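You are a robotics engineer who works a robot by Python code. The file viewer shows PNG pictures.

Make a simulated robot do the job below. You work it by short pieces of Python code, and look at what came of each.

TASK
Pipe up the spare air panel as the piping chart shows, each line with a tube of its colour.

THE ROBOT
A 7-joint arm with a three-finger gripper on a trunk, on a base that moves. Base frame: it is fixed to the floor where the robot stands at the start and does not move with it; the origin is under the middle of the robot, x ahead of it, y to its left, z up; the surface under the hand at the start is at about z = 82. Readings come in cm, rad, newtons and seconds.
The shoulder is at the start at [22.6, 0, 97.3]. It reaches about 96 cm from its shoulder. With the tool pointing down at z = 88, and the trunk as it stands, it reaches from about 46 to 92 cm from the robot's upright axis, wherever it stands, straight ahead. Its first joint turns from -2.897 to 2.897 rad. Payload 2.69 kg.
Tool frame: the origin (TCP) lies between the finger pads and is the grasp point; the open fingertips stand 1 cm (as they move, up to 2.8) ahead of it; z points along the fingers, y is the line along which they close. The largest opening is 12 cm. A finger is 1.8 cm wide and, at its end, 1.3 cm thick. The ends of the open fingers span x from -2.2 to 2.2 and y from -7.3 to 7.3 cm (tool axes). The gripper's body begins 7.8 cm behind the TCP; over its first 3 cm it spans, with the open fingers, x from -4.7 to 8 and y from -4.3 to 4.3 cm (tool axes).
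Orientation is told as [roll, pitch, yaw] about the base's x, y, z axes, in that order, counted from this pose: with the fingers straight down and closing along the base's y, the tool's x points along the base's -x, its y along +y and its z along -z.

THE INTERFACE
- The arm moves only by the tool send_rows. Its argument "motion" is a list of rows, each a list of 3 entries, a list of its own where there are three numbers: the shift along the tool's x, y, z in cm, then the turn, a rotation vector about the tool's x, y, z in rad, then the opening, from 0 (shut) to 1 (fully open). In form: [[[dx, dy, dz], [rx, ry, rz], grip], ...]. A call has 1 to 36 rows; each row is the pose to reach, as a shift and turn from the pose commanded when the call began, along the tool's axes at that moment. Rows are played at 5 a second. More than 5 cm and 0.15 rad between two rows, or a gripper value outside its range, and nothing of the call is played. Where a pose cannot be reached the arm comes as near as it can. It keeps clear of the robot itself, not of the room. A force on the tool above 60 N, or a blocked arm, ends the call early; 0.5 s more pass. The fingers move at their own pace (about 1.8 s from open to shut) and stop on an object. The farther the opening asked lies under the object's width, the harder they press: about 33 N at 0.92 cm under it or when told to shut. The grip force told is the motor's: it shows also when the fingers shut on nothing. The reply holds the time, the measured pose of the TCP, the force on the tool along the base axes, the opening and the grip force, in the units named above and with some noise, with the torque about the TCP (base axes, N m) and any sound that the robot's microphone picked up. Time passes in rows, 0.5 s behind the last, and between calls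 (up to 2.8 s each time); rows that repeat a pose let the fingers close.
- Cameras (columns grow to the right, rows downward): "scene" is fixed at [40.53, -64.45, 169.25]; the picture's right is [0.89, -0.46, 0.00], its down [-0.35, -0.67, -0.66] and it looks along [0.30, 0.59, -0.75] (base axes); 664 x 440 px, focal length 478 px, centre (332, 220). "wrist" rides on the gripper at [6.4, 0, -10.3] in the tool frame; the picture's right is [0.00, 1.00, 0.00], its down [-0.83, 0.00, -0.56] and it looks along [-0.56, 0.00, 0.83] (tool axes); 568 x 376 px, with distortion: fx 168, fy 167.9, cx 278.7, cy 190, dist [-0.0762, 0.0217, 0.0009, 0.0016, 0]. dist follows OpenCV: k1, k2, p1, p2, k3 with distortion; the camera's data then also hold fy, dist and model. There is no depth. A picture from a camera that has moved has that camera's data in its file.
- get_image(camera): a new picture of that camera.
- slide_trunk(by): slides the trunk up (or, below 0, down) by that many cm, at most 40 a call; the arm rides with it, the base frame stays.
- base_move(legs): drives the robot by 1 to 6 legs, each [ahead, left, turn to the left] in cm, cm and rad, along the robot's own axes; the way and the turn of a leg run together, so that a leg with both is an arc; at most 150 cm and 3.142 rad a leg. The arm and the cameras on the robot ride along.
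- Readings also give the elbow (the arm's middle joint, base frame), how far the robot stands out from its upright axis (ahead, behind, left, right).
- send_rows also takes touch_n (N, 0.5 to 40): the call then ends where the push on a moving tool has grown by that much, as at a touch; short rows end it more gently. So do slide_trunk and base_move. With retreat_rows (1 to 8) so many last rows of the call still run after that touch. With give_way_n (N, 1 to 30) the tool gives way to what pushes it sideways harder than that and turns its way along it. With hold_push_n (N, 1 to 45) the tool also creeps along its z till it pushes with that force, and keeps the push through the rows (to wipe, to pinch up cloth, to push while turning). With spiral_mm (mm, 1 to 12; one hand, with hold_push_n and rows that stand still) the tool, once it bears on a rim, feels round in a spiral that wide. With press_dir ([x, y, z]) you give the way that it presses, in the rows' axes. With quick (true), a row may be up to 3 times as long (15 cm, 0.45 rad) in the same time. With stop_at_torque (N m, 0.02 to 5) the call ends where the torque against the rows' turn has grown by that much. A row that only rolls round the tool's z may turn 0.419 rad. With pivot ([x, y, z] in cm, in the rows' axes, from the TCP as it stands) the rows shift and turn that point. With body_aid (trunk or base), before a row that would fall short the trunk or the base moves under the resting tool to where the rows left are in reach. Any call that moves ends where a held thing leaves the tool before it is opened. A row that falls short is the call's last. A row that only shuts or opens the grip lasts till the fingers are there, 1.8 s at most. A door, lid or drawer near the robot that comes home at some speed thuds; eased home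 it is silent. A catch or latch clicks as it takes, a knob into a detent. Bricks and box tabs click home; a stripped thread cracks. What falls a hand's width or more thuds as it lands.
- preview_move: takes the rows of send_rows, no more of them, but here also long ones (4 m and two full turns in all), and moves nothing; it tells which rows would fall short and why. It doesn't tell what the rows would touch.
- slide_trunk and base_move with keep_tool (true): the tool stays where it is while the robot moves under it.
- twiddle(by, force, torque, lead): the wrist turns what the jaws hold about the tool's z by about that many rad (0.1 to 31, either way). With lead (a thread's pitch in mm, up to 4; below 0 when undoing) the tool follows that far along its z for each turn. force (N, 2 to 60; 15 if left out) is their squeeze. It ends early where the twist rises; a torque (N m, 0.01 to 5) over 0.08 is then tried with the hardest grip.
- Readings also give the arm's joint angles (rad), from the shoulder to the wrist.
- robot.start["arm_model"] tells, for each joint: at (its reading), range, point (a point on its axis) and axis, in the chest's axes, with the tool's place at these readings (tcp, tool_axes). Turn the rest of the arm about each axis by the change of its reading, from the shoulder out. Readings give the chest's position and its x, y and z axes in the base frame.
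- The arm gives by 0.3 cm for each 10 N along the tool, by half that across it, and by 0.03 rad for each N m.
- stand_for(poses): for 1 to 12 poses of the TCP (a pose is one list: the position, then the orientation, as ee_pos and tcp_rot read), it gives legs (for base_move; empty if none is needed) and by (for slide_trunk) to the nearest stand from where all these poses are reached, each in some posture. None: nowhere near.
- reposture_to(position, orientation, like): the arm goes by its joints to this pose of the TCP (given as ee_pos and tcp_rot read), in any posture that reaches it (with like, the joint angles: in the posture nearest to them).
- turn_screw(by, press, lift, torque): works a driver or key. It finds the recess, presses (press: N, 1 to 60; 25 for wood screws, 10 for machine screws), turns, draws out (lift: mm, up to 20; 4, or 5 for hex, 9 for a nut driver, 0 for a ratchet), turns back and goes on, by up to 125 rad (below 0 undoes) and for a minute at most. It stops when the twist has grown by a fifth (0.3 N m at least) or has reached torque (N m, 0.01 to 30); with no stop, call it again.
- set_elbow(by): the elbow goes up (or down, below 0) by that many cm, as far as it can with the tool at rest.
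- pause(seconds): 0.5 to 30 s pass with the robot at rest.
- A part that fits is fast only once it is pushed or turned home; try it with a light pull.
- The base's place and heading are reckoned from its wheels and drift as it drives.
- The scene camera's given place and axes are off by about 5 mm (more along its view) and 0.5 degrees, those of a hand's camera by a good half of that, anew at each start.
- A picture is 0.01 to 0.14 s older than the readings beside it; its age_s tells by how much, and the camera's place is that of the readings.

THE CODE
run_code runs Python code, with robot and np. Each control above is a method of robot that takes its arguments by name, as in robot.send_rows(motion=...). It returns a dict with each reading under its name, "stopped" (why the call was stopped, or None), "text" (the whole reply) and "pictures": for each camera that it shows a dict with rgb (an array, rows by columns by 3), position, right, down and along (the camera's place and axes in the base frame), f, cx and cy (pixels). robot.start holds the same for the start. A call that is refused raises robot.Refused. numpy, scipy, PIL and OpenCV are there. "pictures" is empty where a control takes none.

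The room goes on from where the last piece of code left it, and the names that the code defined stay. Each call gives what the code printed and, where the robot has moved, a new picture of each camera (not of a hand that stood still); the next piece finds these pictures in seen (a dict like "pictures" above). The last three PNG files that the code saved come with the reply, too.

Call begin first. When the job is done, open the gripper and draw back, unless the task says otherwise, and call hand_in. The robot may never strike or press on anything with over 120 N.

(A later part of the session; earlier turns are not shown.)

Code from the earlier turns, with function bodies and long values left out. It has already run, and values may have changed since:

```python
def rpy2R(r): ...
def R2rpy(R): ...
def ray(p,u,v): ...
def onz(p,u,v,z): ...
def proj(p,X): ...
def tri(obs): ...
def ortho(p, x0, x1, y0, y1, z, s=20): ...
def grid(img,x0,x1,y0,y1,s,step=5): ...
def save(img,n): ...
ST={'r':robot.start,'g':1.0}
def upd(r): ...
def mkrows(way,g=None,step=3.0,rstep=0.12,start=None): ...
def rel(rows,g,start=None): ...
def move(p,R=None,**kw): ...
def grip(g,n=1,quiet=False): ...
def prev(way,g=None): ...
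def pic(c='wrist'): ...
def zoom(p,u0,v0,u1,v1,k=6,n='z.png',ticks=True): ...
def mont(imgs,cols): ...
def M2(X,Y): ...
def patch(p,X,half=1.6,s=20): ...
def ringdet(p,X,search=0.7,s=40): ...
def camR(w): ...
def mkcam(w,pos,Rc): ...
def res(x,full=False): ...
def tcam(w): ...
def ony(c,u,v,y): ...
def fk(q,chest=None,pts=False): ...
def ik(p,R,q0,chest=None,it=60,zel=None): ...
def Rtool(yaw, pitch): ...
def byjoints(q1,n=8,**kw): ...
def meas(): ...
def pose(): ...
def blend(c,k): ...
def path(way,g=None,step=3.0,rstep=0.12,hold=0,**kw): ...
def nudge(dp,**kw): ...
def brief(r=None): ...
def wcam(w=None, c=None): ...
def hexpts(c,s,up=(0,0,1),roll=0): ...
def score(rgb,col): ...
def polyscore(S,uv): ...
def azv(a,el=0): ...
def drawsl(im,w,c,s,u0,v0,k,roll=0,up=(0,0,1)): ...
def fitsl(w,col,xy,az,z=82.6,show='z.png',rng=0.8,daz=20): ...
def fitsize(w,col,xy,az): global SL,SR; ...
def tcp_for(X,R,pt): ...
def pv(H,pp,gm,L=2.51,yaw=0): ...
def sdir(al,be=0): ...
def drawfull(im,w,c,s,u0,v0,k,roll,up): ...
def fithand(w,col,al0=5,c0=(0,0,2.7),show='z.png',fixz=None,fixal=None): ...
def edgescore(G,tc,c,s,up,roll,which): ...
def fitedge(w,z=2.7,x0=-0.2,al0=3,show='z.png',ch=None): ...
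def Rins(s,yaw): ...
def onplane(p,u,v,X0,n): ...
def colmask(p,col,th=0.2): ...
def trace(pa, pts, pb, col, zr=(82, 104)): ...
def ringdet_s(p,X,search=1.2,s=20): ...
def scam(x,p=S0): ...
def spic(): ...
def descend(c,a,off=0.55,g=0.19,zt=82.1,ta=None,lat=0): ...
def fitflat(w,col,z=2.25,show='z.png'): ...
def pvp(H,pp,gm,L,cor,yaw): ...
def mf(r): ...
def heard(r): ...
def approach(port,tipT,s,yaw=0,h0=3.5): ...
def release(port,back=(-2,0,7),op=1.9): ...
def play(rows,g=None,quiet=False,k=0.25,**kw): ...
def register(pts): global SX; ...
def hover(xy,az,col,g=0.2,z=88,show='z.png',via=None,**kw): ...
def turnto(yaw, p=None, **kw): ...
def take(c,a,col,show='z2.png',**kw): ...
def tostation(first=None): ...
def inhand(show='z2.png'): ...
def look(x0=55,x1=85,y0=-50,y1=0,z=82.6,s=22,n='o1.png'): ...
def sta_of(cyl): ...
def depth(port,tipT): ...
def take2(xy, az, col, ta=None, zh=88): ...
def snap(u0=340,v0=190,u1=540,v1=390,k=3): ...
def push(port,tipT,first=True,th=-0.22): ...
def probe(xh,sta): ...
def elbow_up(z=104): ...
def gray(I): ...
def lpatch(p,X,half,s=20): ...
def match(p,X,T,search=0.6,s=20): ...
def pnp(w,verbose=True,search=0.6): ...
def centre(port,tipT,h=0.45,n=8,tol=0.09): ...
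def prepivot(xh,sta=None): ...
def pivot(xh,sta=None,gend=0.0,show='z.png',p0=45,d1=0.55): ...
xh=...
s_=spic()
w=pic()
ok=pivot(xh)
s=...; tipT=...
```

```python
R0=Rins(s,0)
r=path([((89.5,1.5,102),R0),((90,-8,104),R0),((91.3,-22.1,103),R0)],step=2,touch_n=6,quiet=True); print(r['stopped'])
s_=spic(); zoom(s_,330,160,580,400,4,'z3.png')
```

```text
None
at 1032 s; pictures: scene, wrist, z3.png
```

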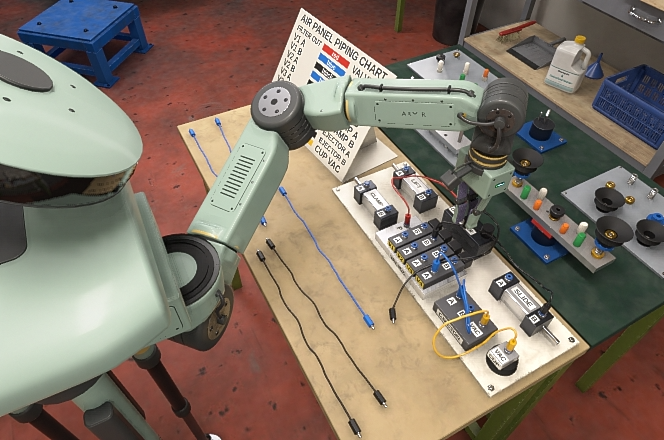

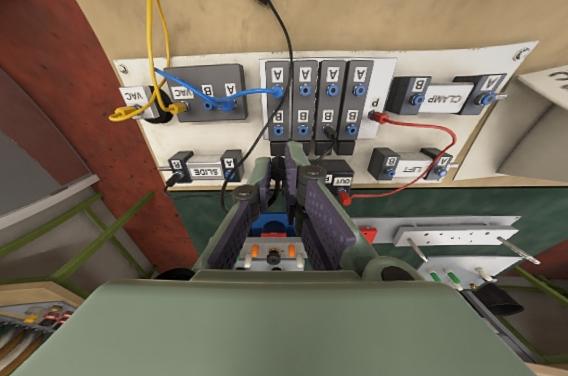

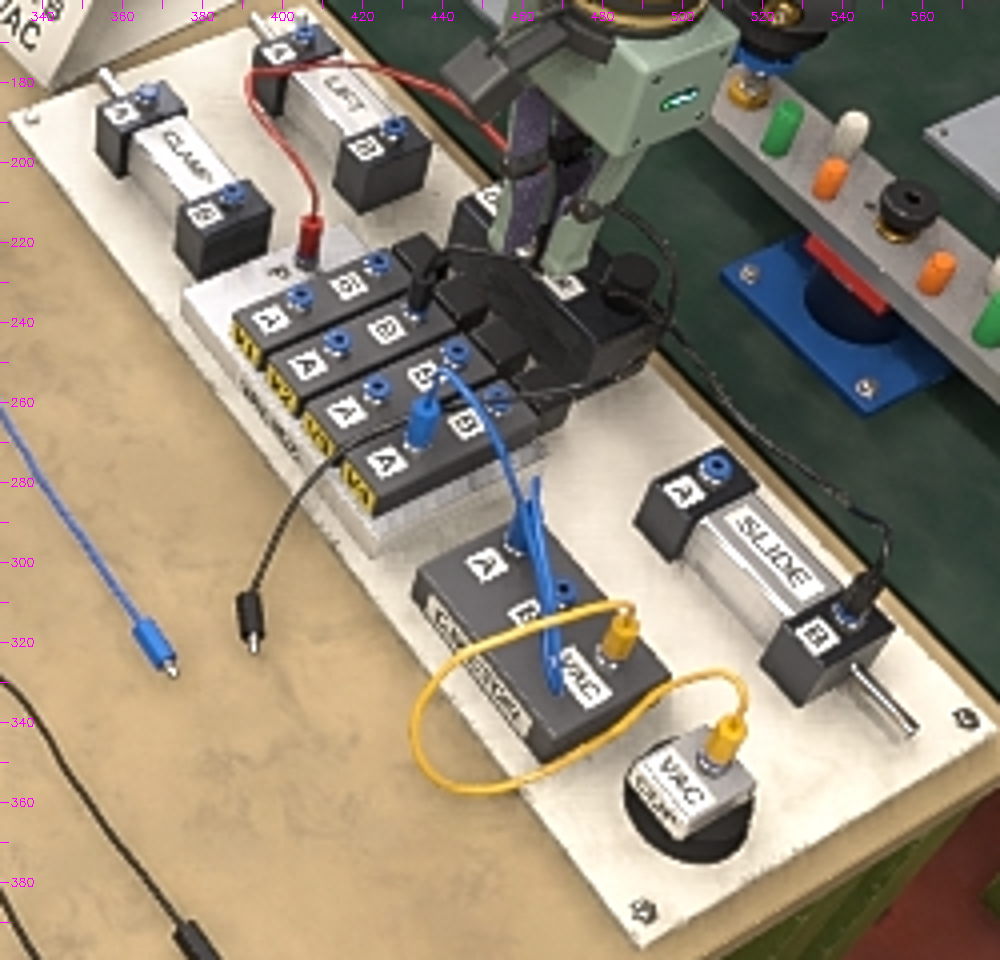

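```python
w=pic(); zoom(w,190,0,370,220,5,'z.png')
```

```text
at 1036 s; pictures: z.png
```

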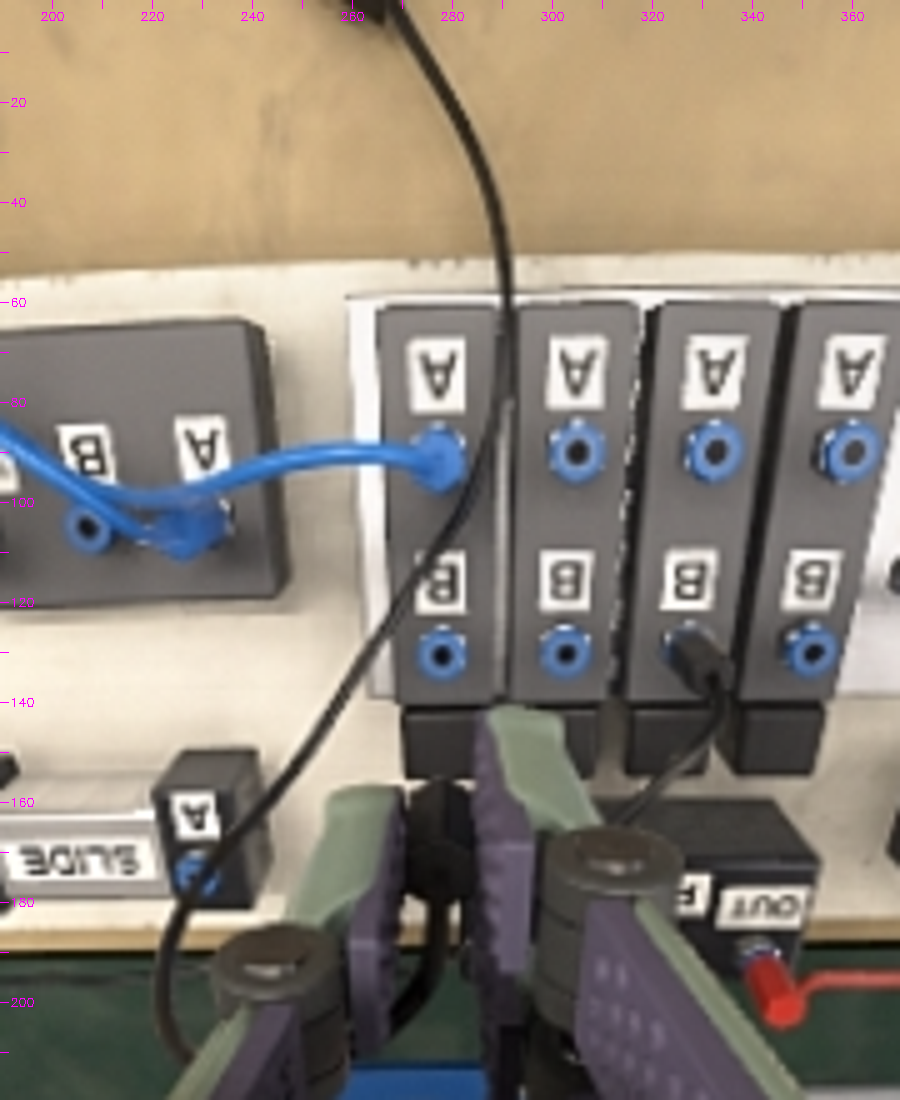

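```python
port='V4 B'
print(approach(port,tipT,s,0))
okc=centre(port,tipT); print(okc)
w=pic(); zoom(w,200,60,360,220,6,'z.png')
s_=spic(); zoom(s_,330,160,580,400,4,'z3.png')
```

```text
True
pnp rings 8 labels 19 dp [-0.03 -0.11 -0.01] dr [-0.0019  0.0105  0.0016] res 0.3
  tip-port [-0.03 -0.09  0.91]
  tip-port [-0.04 -0.07  0.59]
True
at 1044 s; pictures: scene, wrist, z.png, z3.png
```

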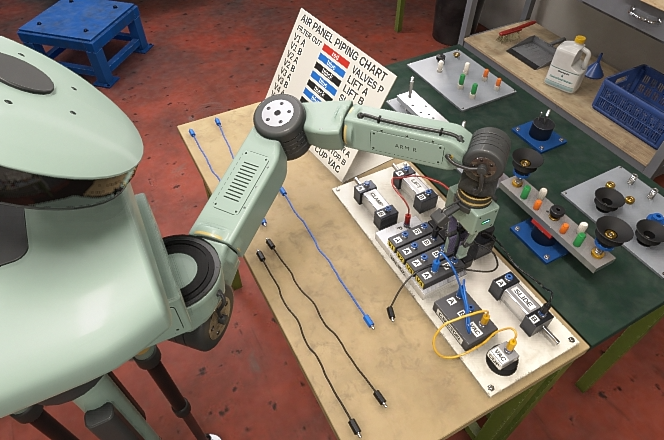

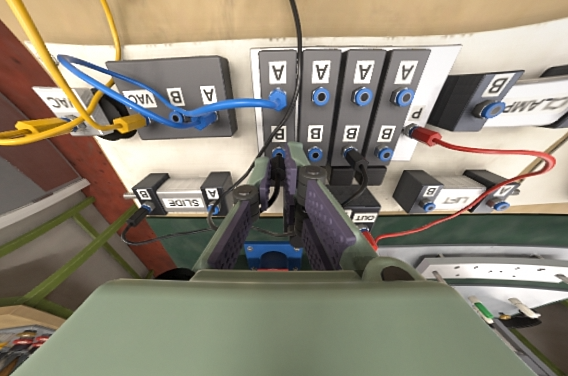

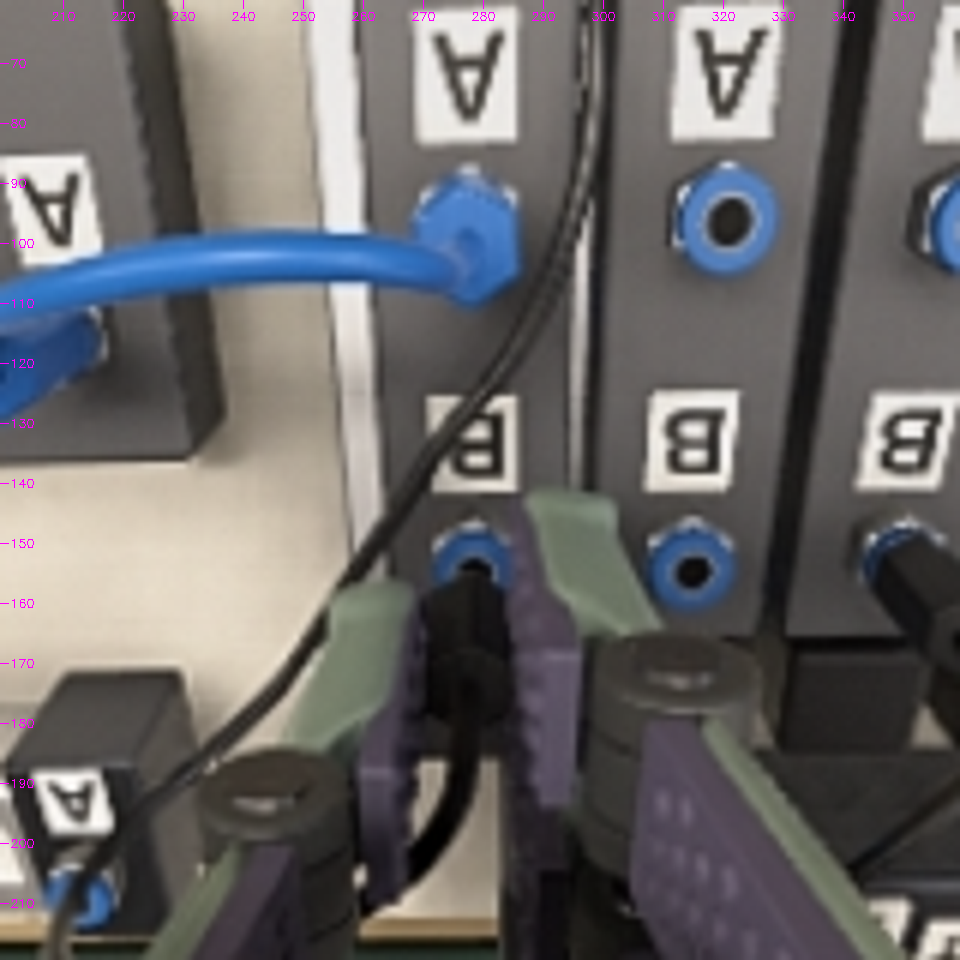

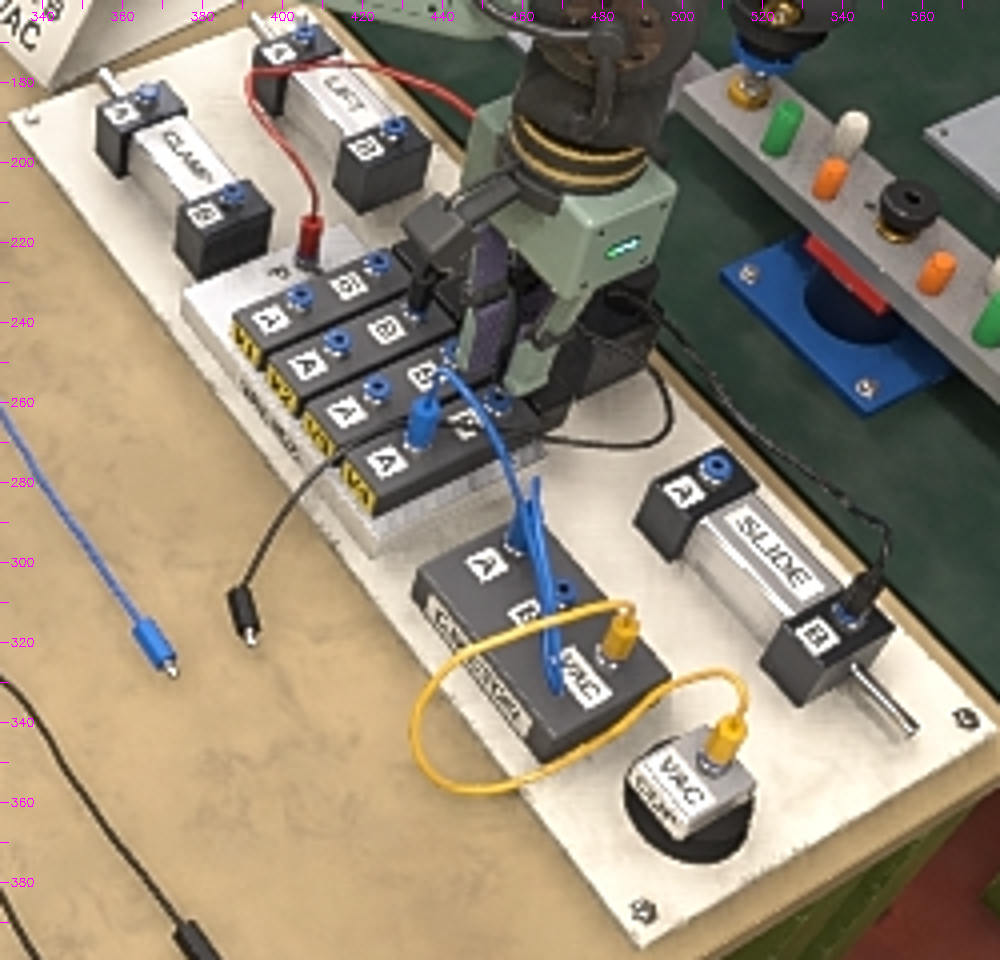

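```python
ok=push(port,tipT); print(ok)
if ok: print(release(port,back=(-1,0,8)))
s_=spic(); zoom(s_,330,160,580,400,4,'z3.png')
```

```text
first resistance [ 0.03 -0.03 -0.24] [-0.7, 0.6, 0.7] []
  push [-2.15  1.53  4.43] [ 0.03 -0.03 -0.24]
  push [-2.78  1.61  4.99] [ 0.03 -0.03 -0.3 ]
  push [-0.99  0.99  7.82] [ 0.03 -0.03 -0.38]
  push [-2.84  1.73 10.04] [ 0.03 -0.03 -0.46]
    ['heard: snap']
  push [-0.72  1.8   9.27] [ 0.04 -0.03 -0.8 ]
  push [-0.71  1.43 10.19] [ 0.04 -0.03 -0.91]
  push [-0.1   2.06 14.32] [ 0.04 -0.03 -0.91]
  pull [-0.56 -0.37 -8.06] [ 0.03 -0.03 -0.91]
  snap ['heard: snap'] holds True
True
True
at 1065 s; pictures: scene, wrist, z3.png
```

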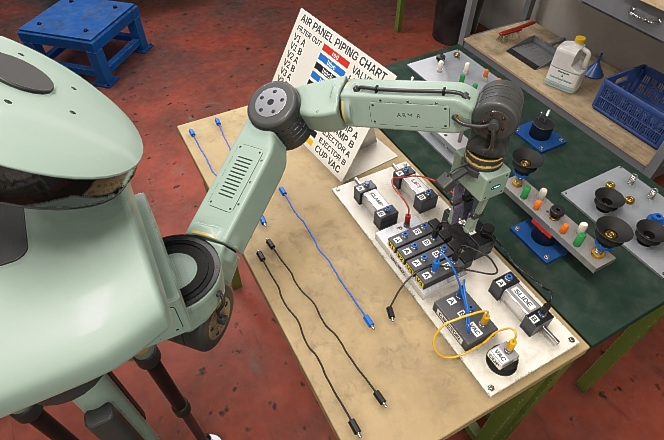

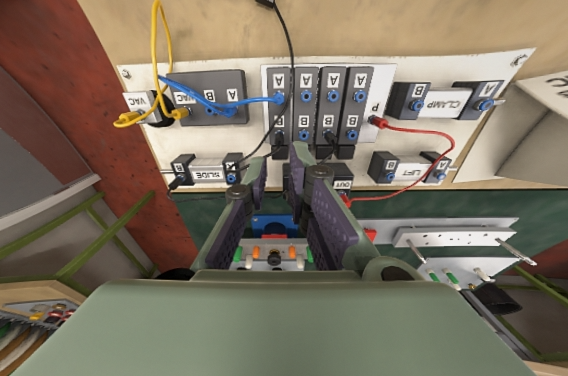

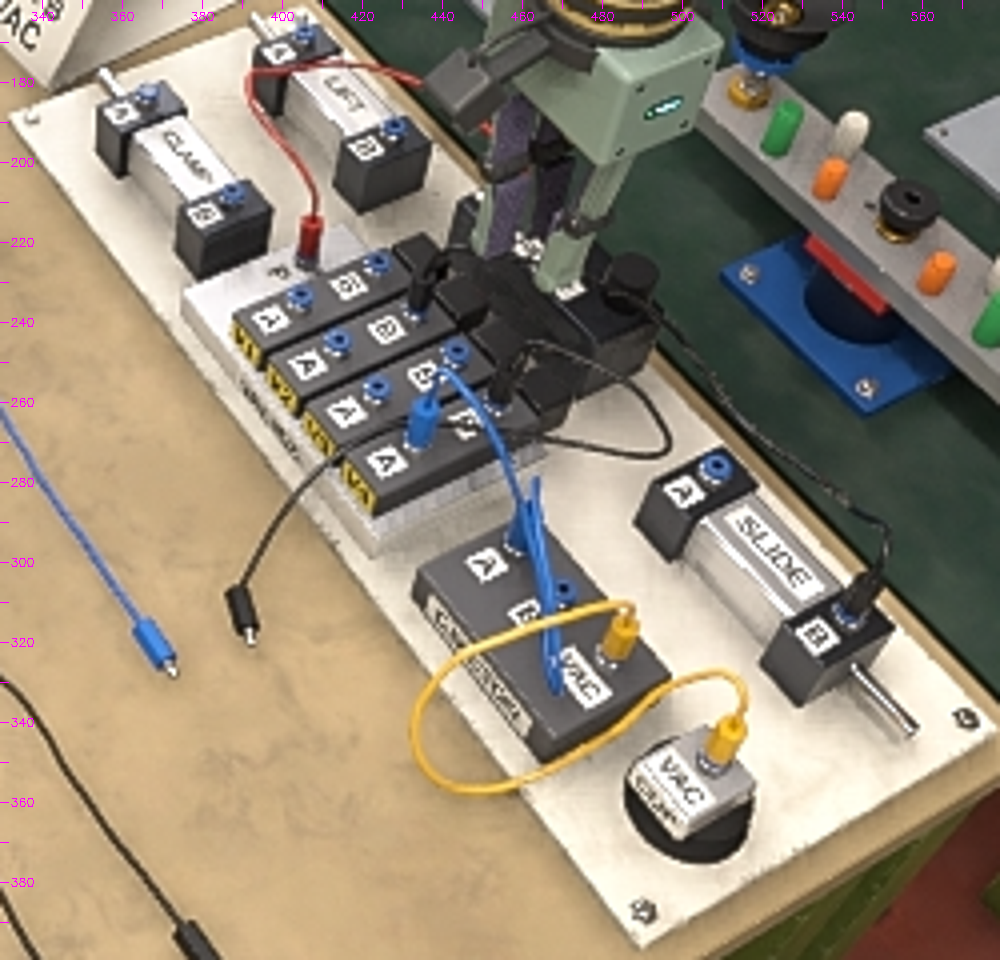

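```python
r=path([((82,-20,103),Rtool(0,0)),((77,-22,97),Rtool(20,0))],step=2.5,touch_n=6,quiet=True)
look(64,84,-32,-10)
```

```text
at 1072 s; pictures: scene, wrist, o1.png
```

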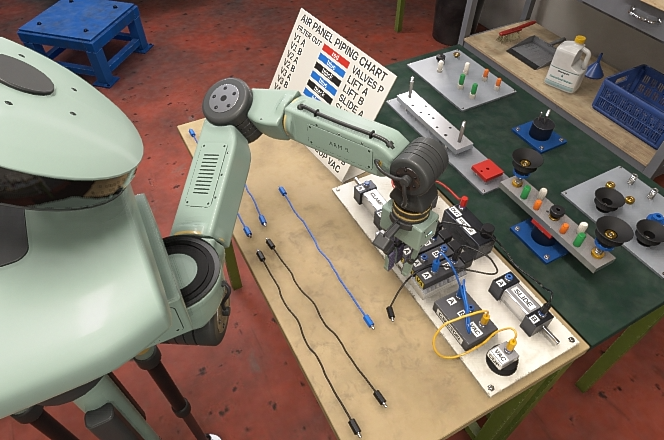

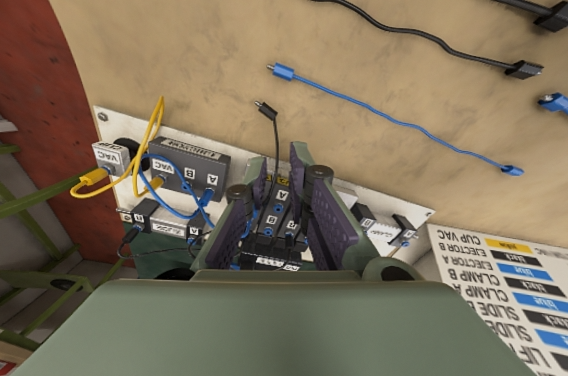

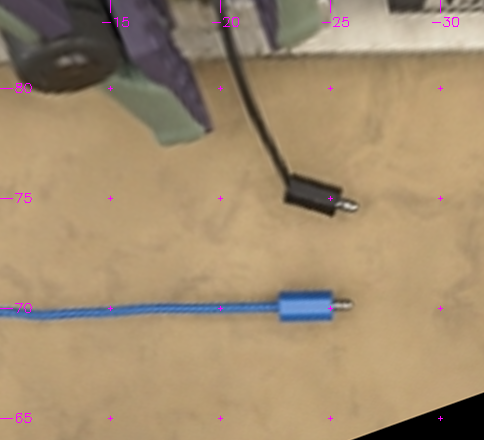

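```python
xh=take2((75.2,-24.2),-106,'black'); print(xh); print(brief())
```

```text
sleeve [ 75.09 -24.1   82.6 ] az -108.1 fill 0.86
touch z [75.14, -23.76, 84.84] True [0.3, -0.7, 0.0]
opening 1.41 20.0
in hand x 0.44 score 488
in hand x 0.44 score 492
0.44000000000000067
t 1081.0 pos [75.29, -23.5, 86.96] rot [0.003, 0.0, 1.255] F [-0.2, 0.5, 0.1] T [-0.02, -0.04, -0.01] open 1.41 gf 19.8 q [-1.01, 1.82, 1.46, 2.23, -1.84, -1.51, -2.48]
None
at 1081 s; pictures: scene, wrist, z.png, z2.png
```

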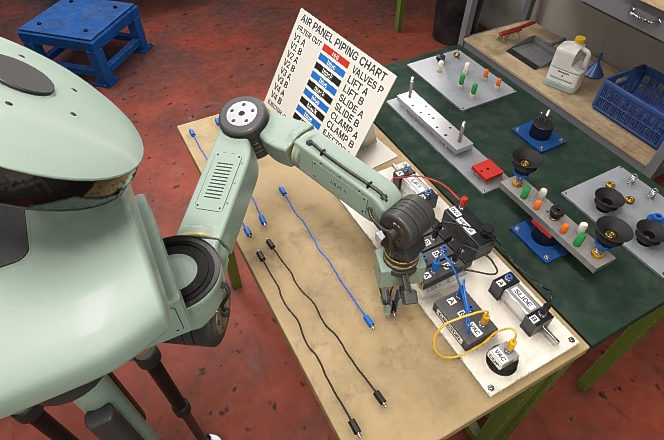

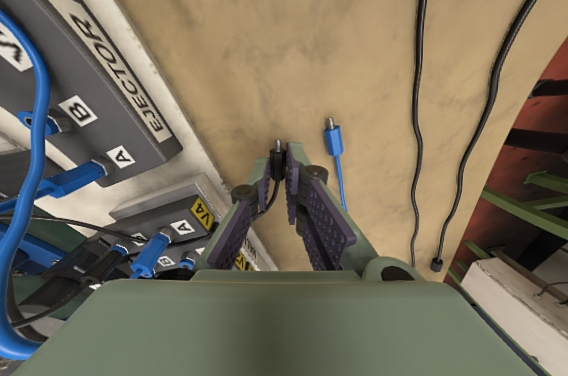

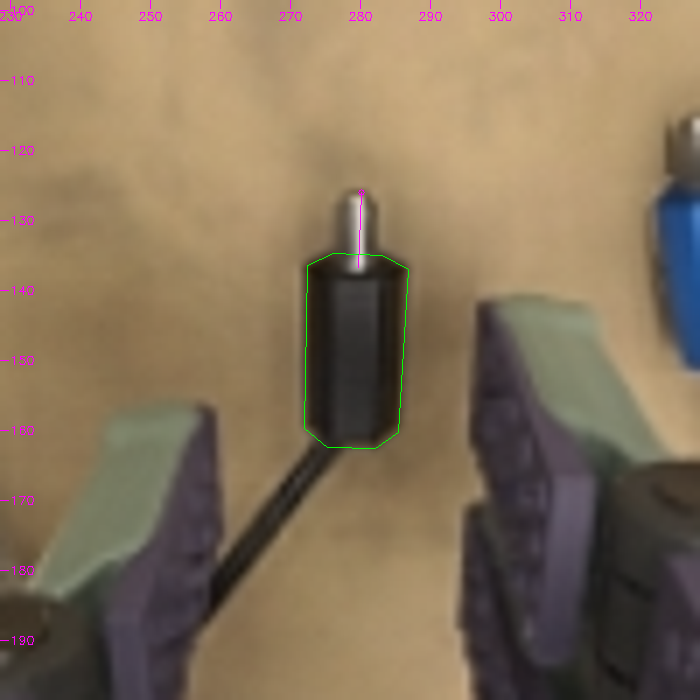

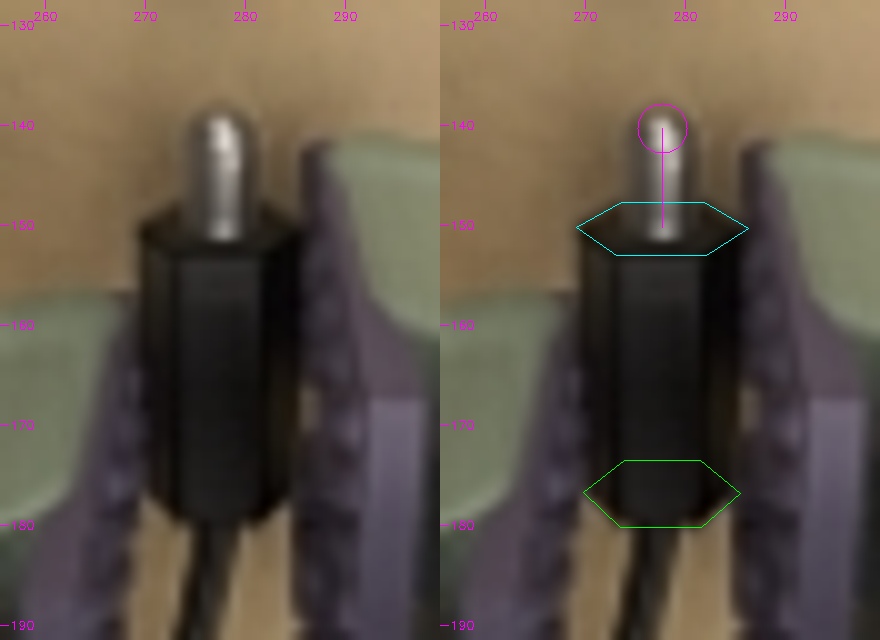

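```python
print(tostation([((74.5,-22,96),Rtool(70,0)),((75,-12,103),Rtool(50,0))]))
print(prepivot(xh))
s_=spic(); zoom(s_,330,130,580,370,4,'z3.png')
w=pic(); zoom(w,180,60,380,260,4,'z.png')
```

```text
True
[42.33, 16.84, 96.24]
True
at 1104 s; pictures: scene, wrist, z3.png, z.png
```

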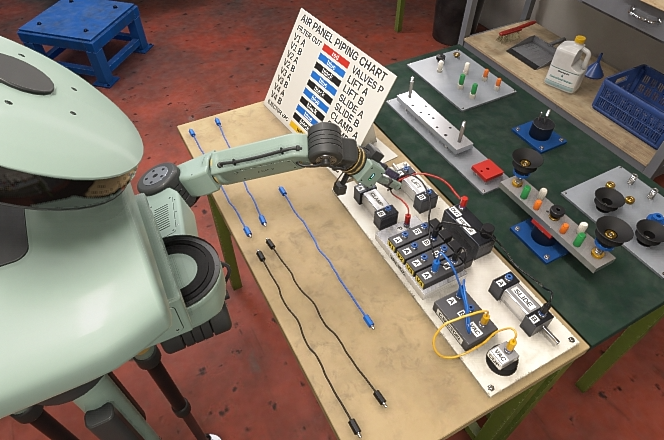

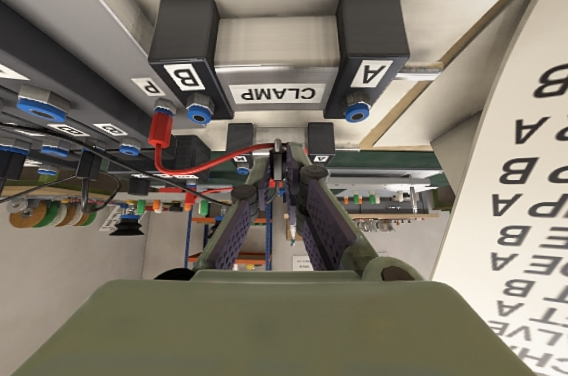

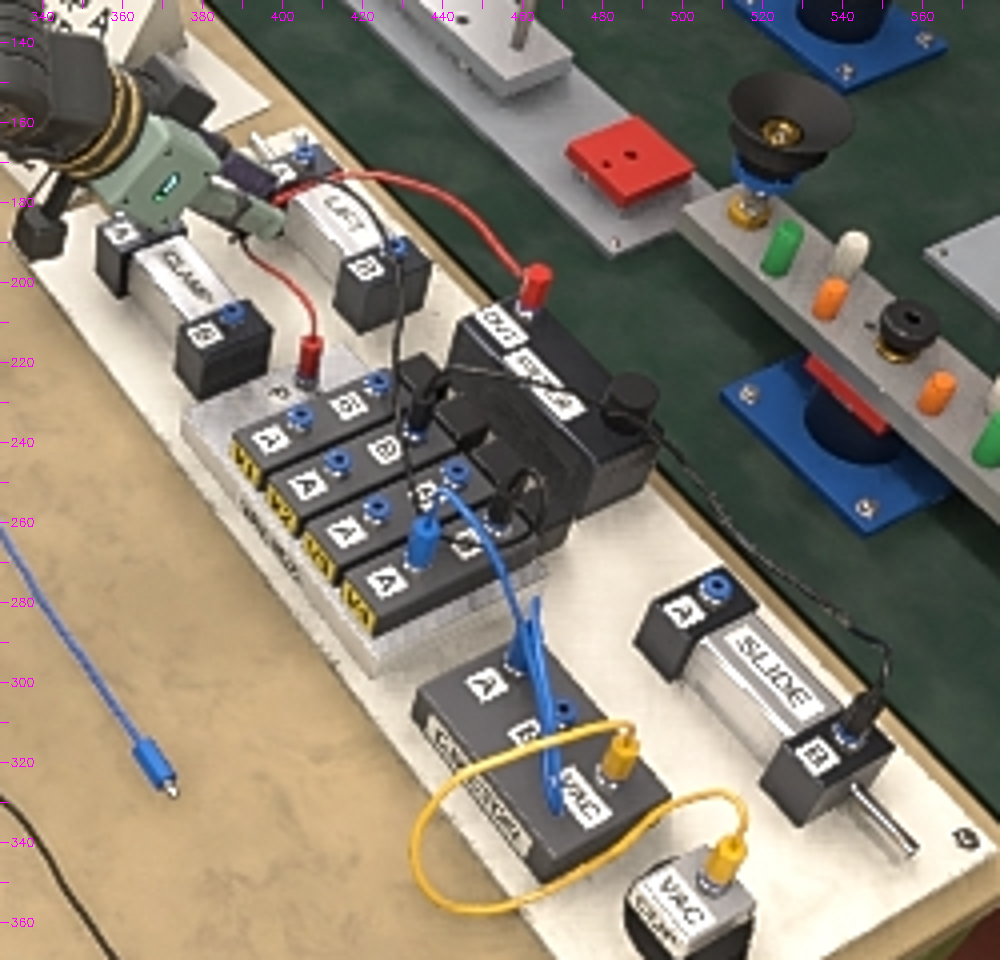

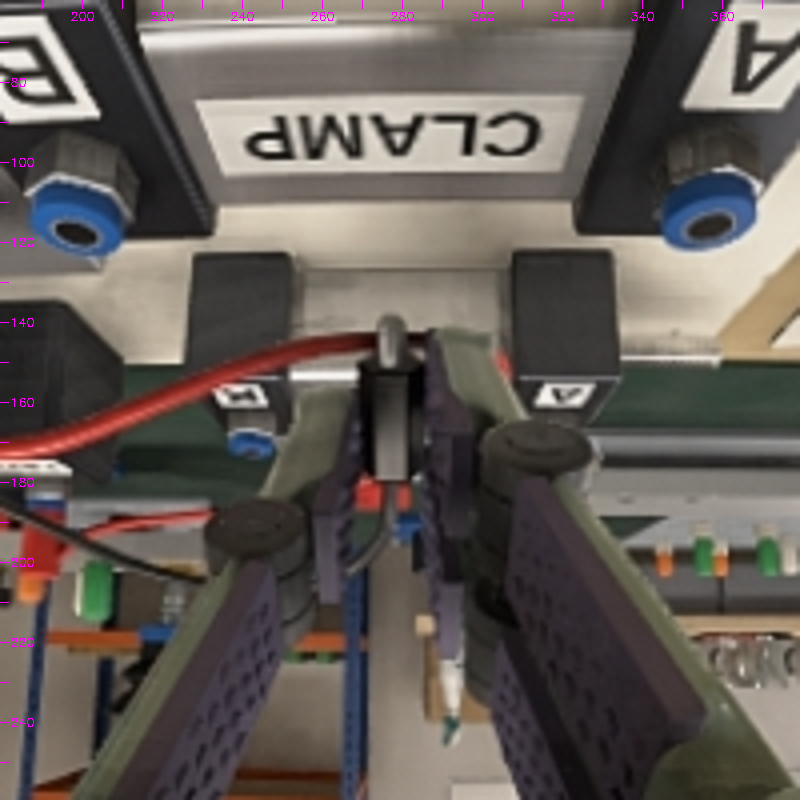

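```python
print(ST['r']['ft_force'])
elbow_up(105)
ok=pivot(xh); print(ok)
if ok:
    grip(0,2); tipT,s=inhand(); print(tipT,s,ST['r']['opening'])
```

```text
[0.1, 0.4, 0.2]
elbow [40.62, 17.56, 103.7] None
  pv [90.04, 1.98, 89.85] [13.61 -0.08 -4.32] 1.41 20.7 elbow z 108.3
  pv [90.41, 2.07, 90.25] [ 4.31 -0.03  0.73] 1.25 15.8 elbow z 110.9
  pv [89.51, 1.98, 90.66] [3.13 0.4  0.57] 1.25 15.5 elbow z 111.1
  pv [88.66, 1.93, 90.82] [3.36 0.04 0.76] 1.25 15.5 elbow z 111.72
True
t 1121.2 pos [89.37, 1.89, 92.53] rot [0.003, -0.001, -0.003] F [0.9, 1.0, 0.2] T [0.0, 0.01, 0.0] open 1.25 gf 32.7 q [-1.19, 1.8, 1.48, 1.56, -1.79, -1.66, -0.39]
   > mean force: [0.11, -0.2, -0.11]
hand c [-0.23 -0.07  2.45] al 6.2 tip [ 0.01 -0.07  4.64] score 313.1
[ 0.00522709 -0.06843871  4.63729294] [0.10732434 0.         0.99422406] 1.25
at 1121 s; pictures: scene, wrist, z.png, z2.png
```

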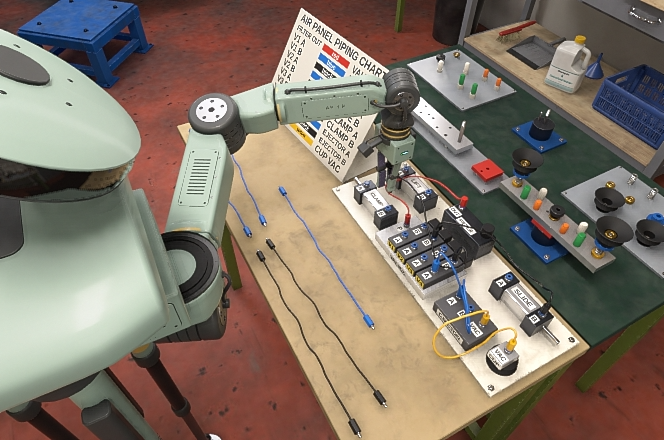

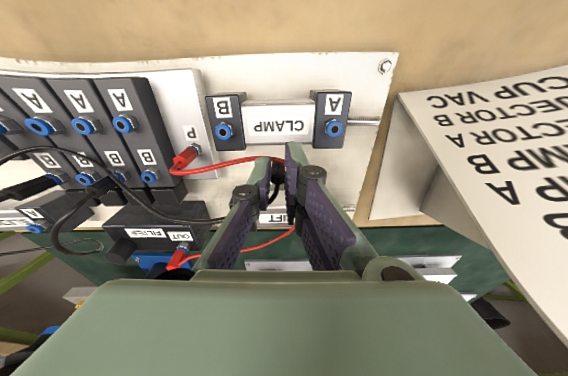

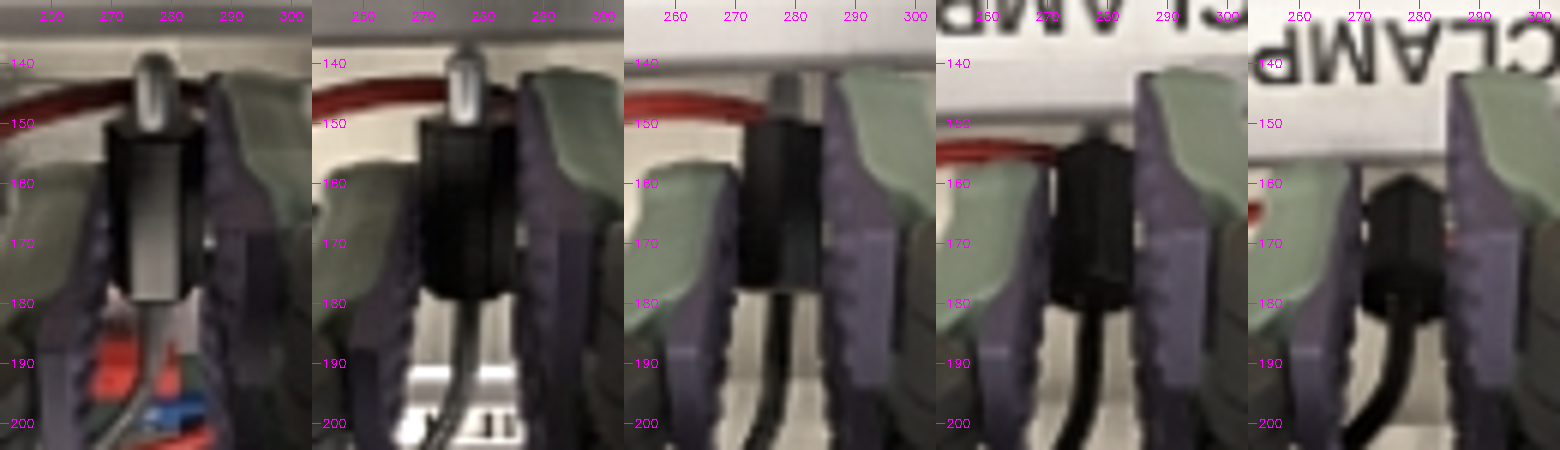

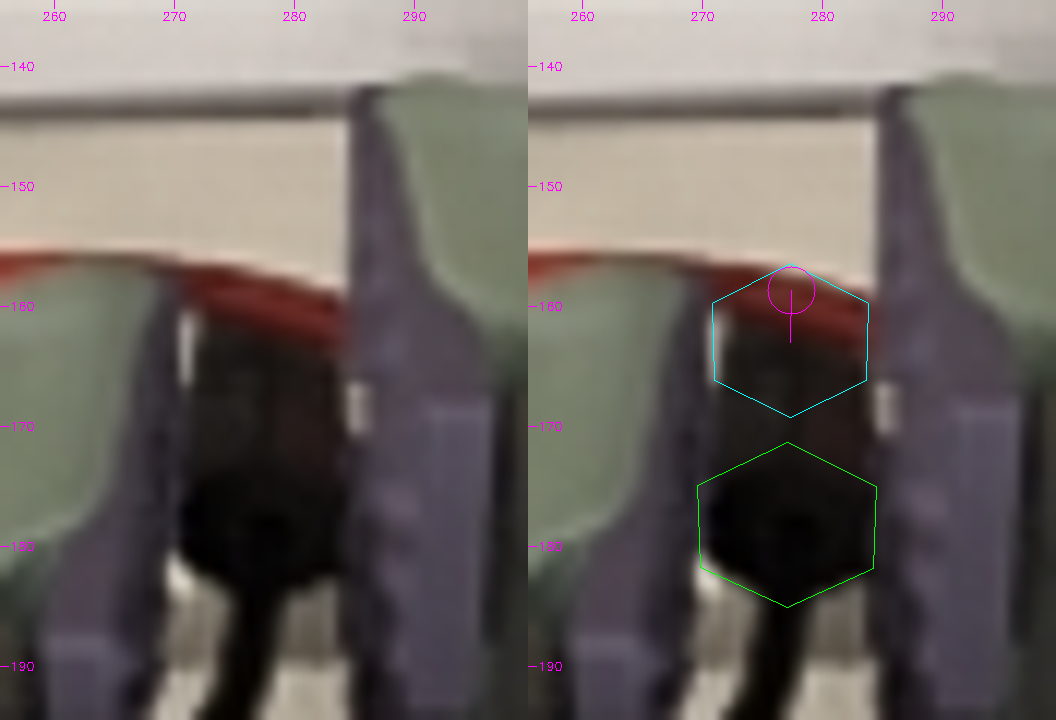

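```python
s_=spic(); a=zoom(s_,360,150,460,240,7,None)
w=pic(); w2=dict(w); w2['rgb']=np.clip((w['rgb']/255.)**0.55*255,0,255).astype(np.uint8); b=zoom(w2,255,135,305,195,10,None)
r=nudge((0,0,3),step=0.6,touch_n=3,quiet=True); print(r['stopped'],r['ft_force'])
w=pic(); w2=dict(w); w2['rgb']=np.clip((w['rgb']/255.)**0.55*255,0,255).astype(np.uint8); c=zoom(w2,255,135,305,195,10,None)
save(a,'z3.png'); save(np.hstack([b,c]),'z.png')
```

```text
None [0.1, 0.6, -0.1]
at 1123 s; pictures: scene, wrist, z3.png, z.png
```

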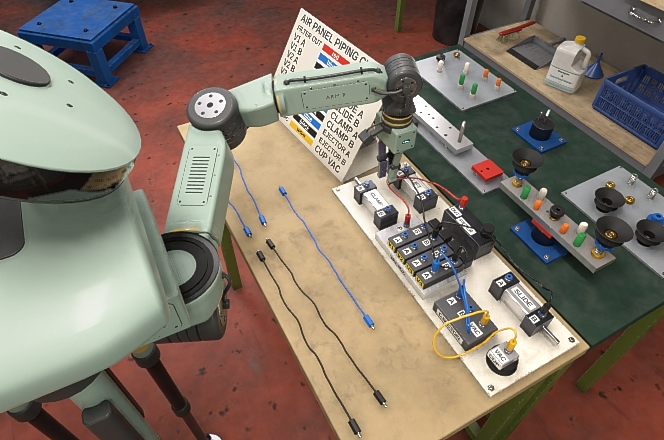

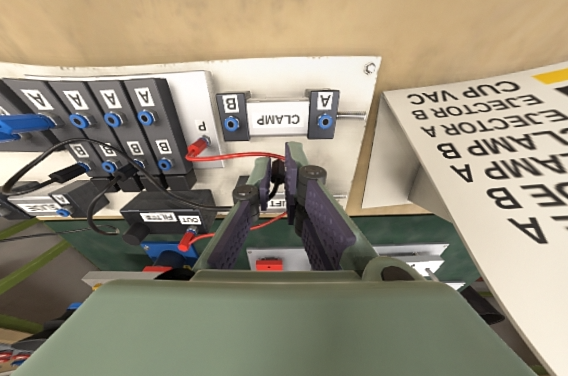

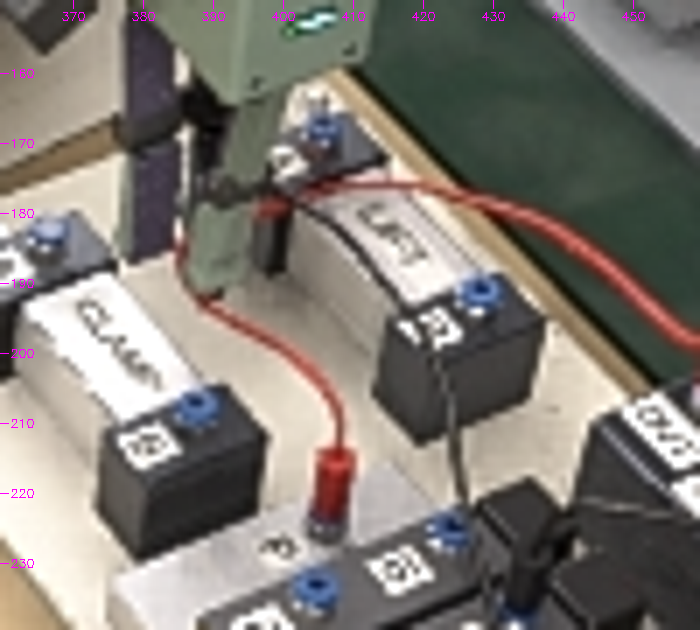

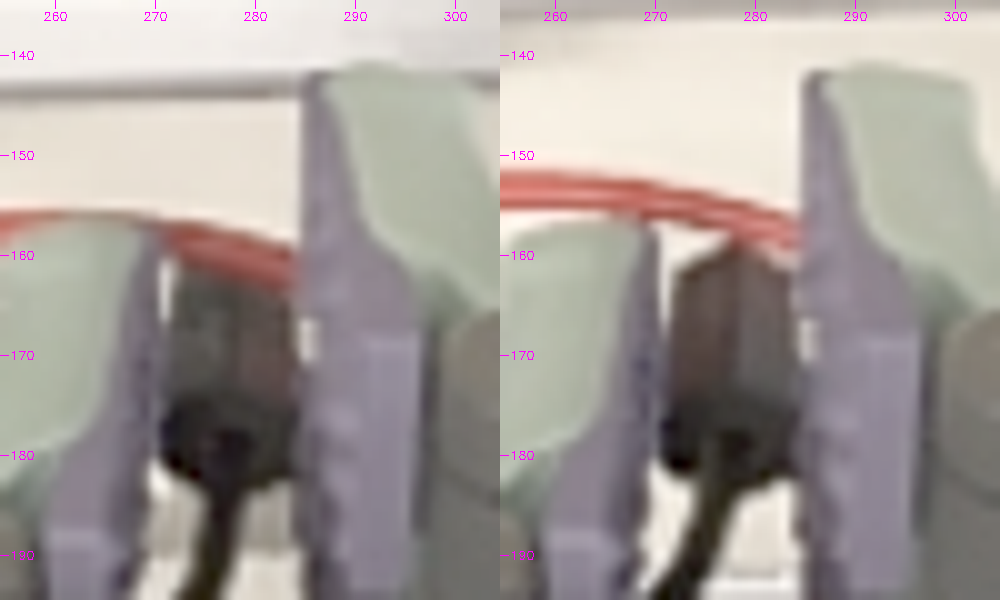

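```python
r=move((86.5,1,100),Rtool(0,0),step=1.5,touch_n=5,quiet=True)
tipT,s=inhand(); print(tipT,s)
s_=spic(); zoom(s_,330,130,580,370,4,'z3.png')
```

```text
hand c [-0.31 -0.05  2.45] al 1.0 tip [-0.28 -0.05  4.65] score 519.8
[-0.27529235 -0.0471769   4.64966416] [0.01747249 0.         0.99984734]
at 1126 s; pictures: scene, wrist, z2.png, z3.png
```

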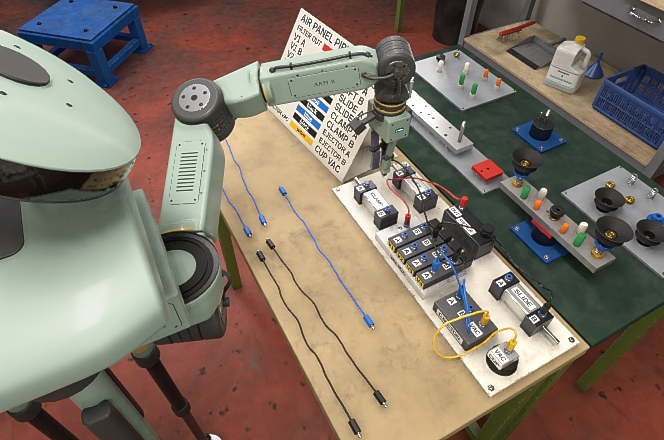

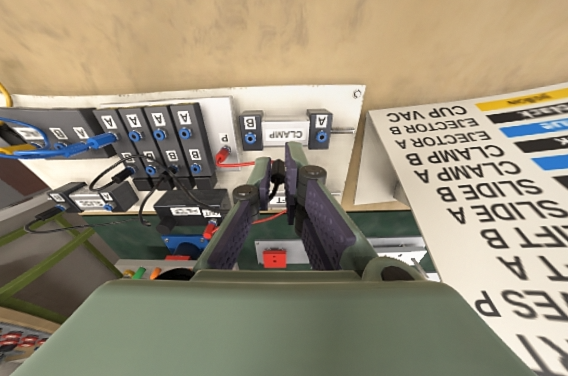

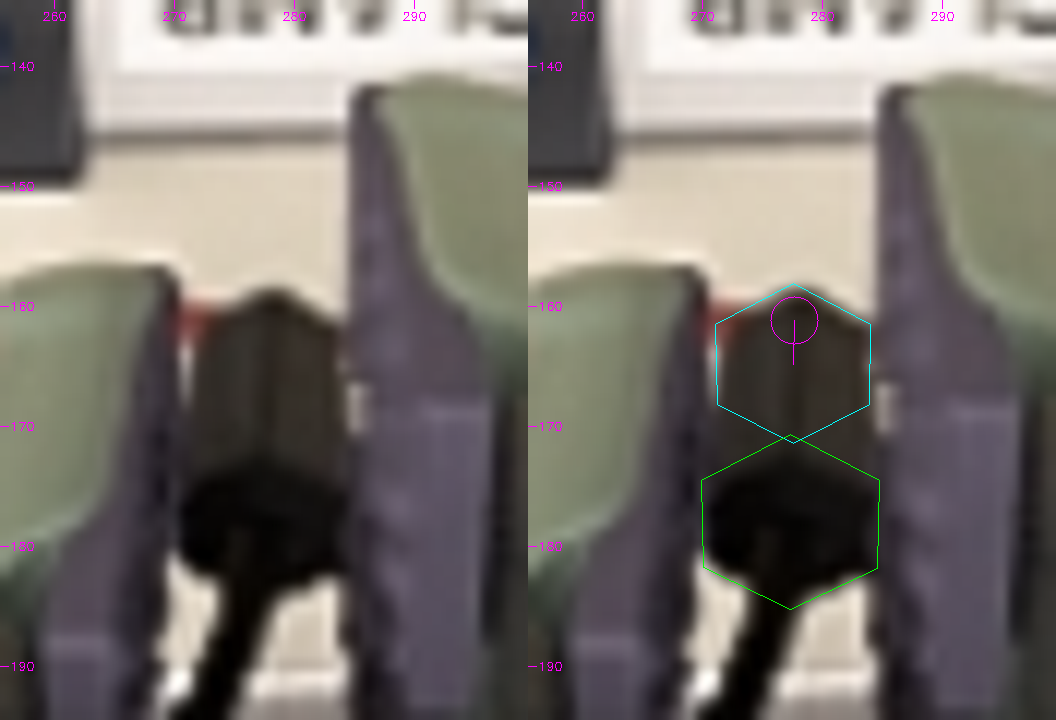

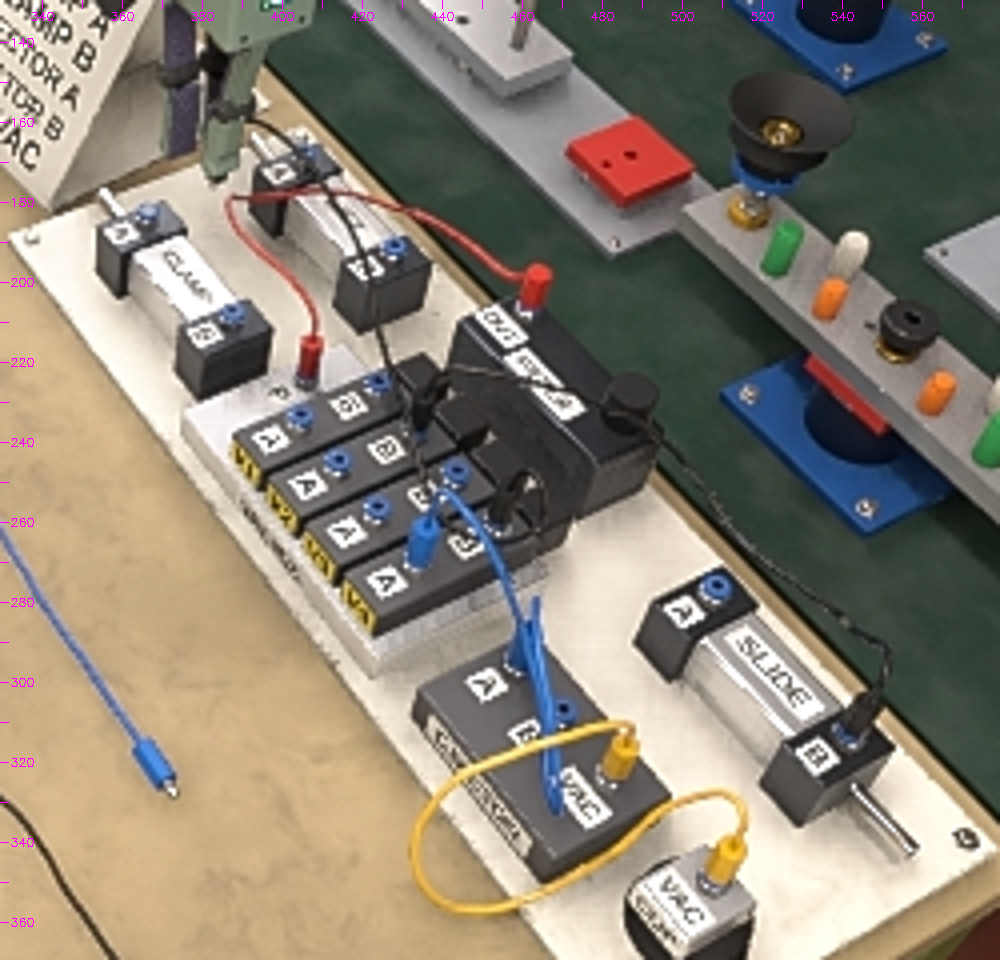

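```python
R0=Rtool(0,0)
r=path([((84,-6,106),R0),((83,-20,112),R0),((85,-34,112),R0),((90,-44,105),R0)],step=2,touch_n=6,quiet=True); print(r['stopped'],r['ft_force'])
s_=spic(); zoom(s_,350,150,600,390,4,'z3.png')
```

```text
None [0.4, -0.6, 0.3]
at 1147 s; pictures: scene, wrist, z3.png
```

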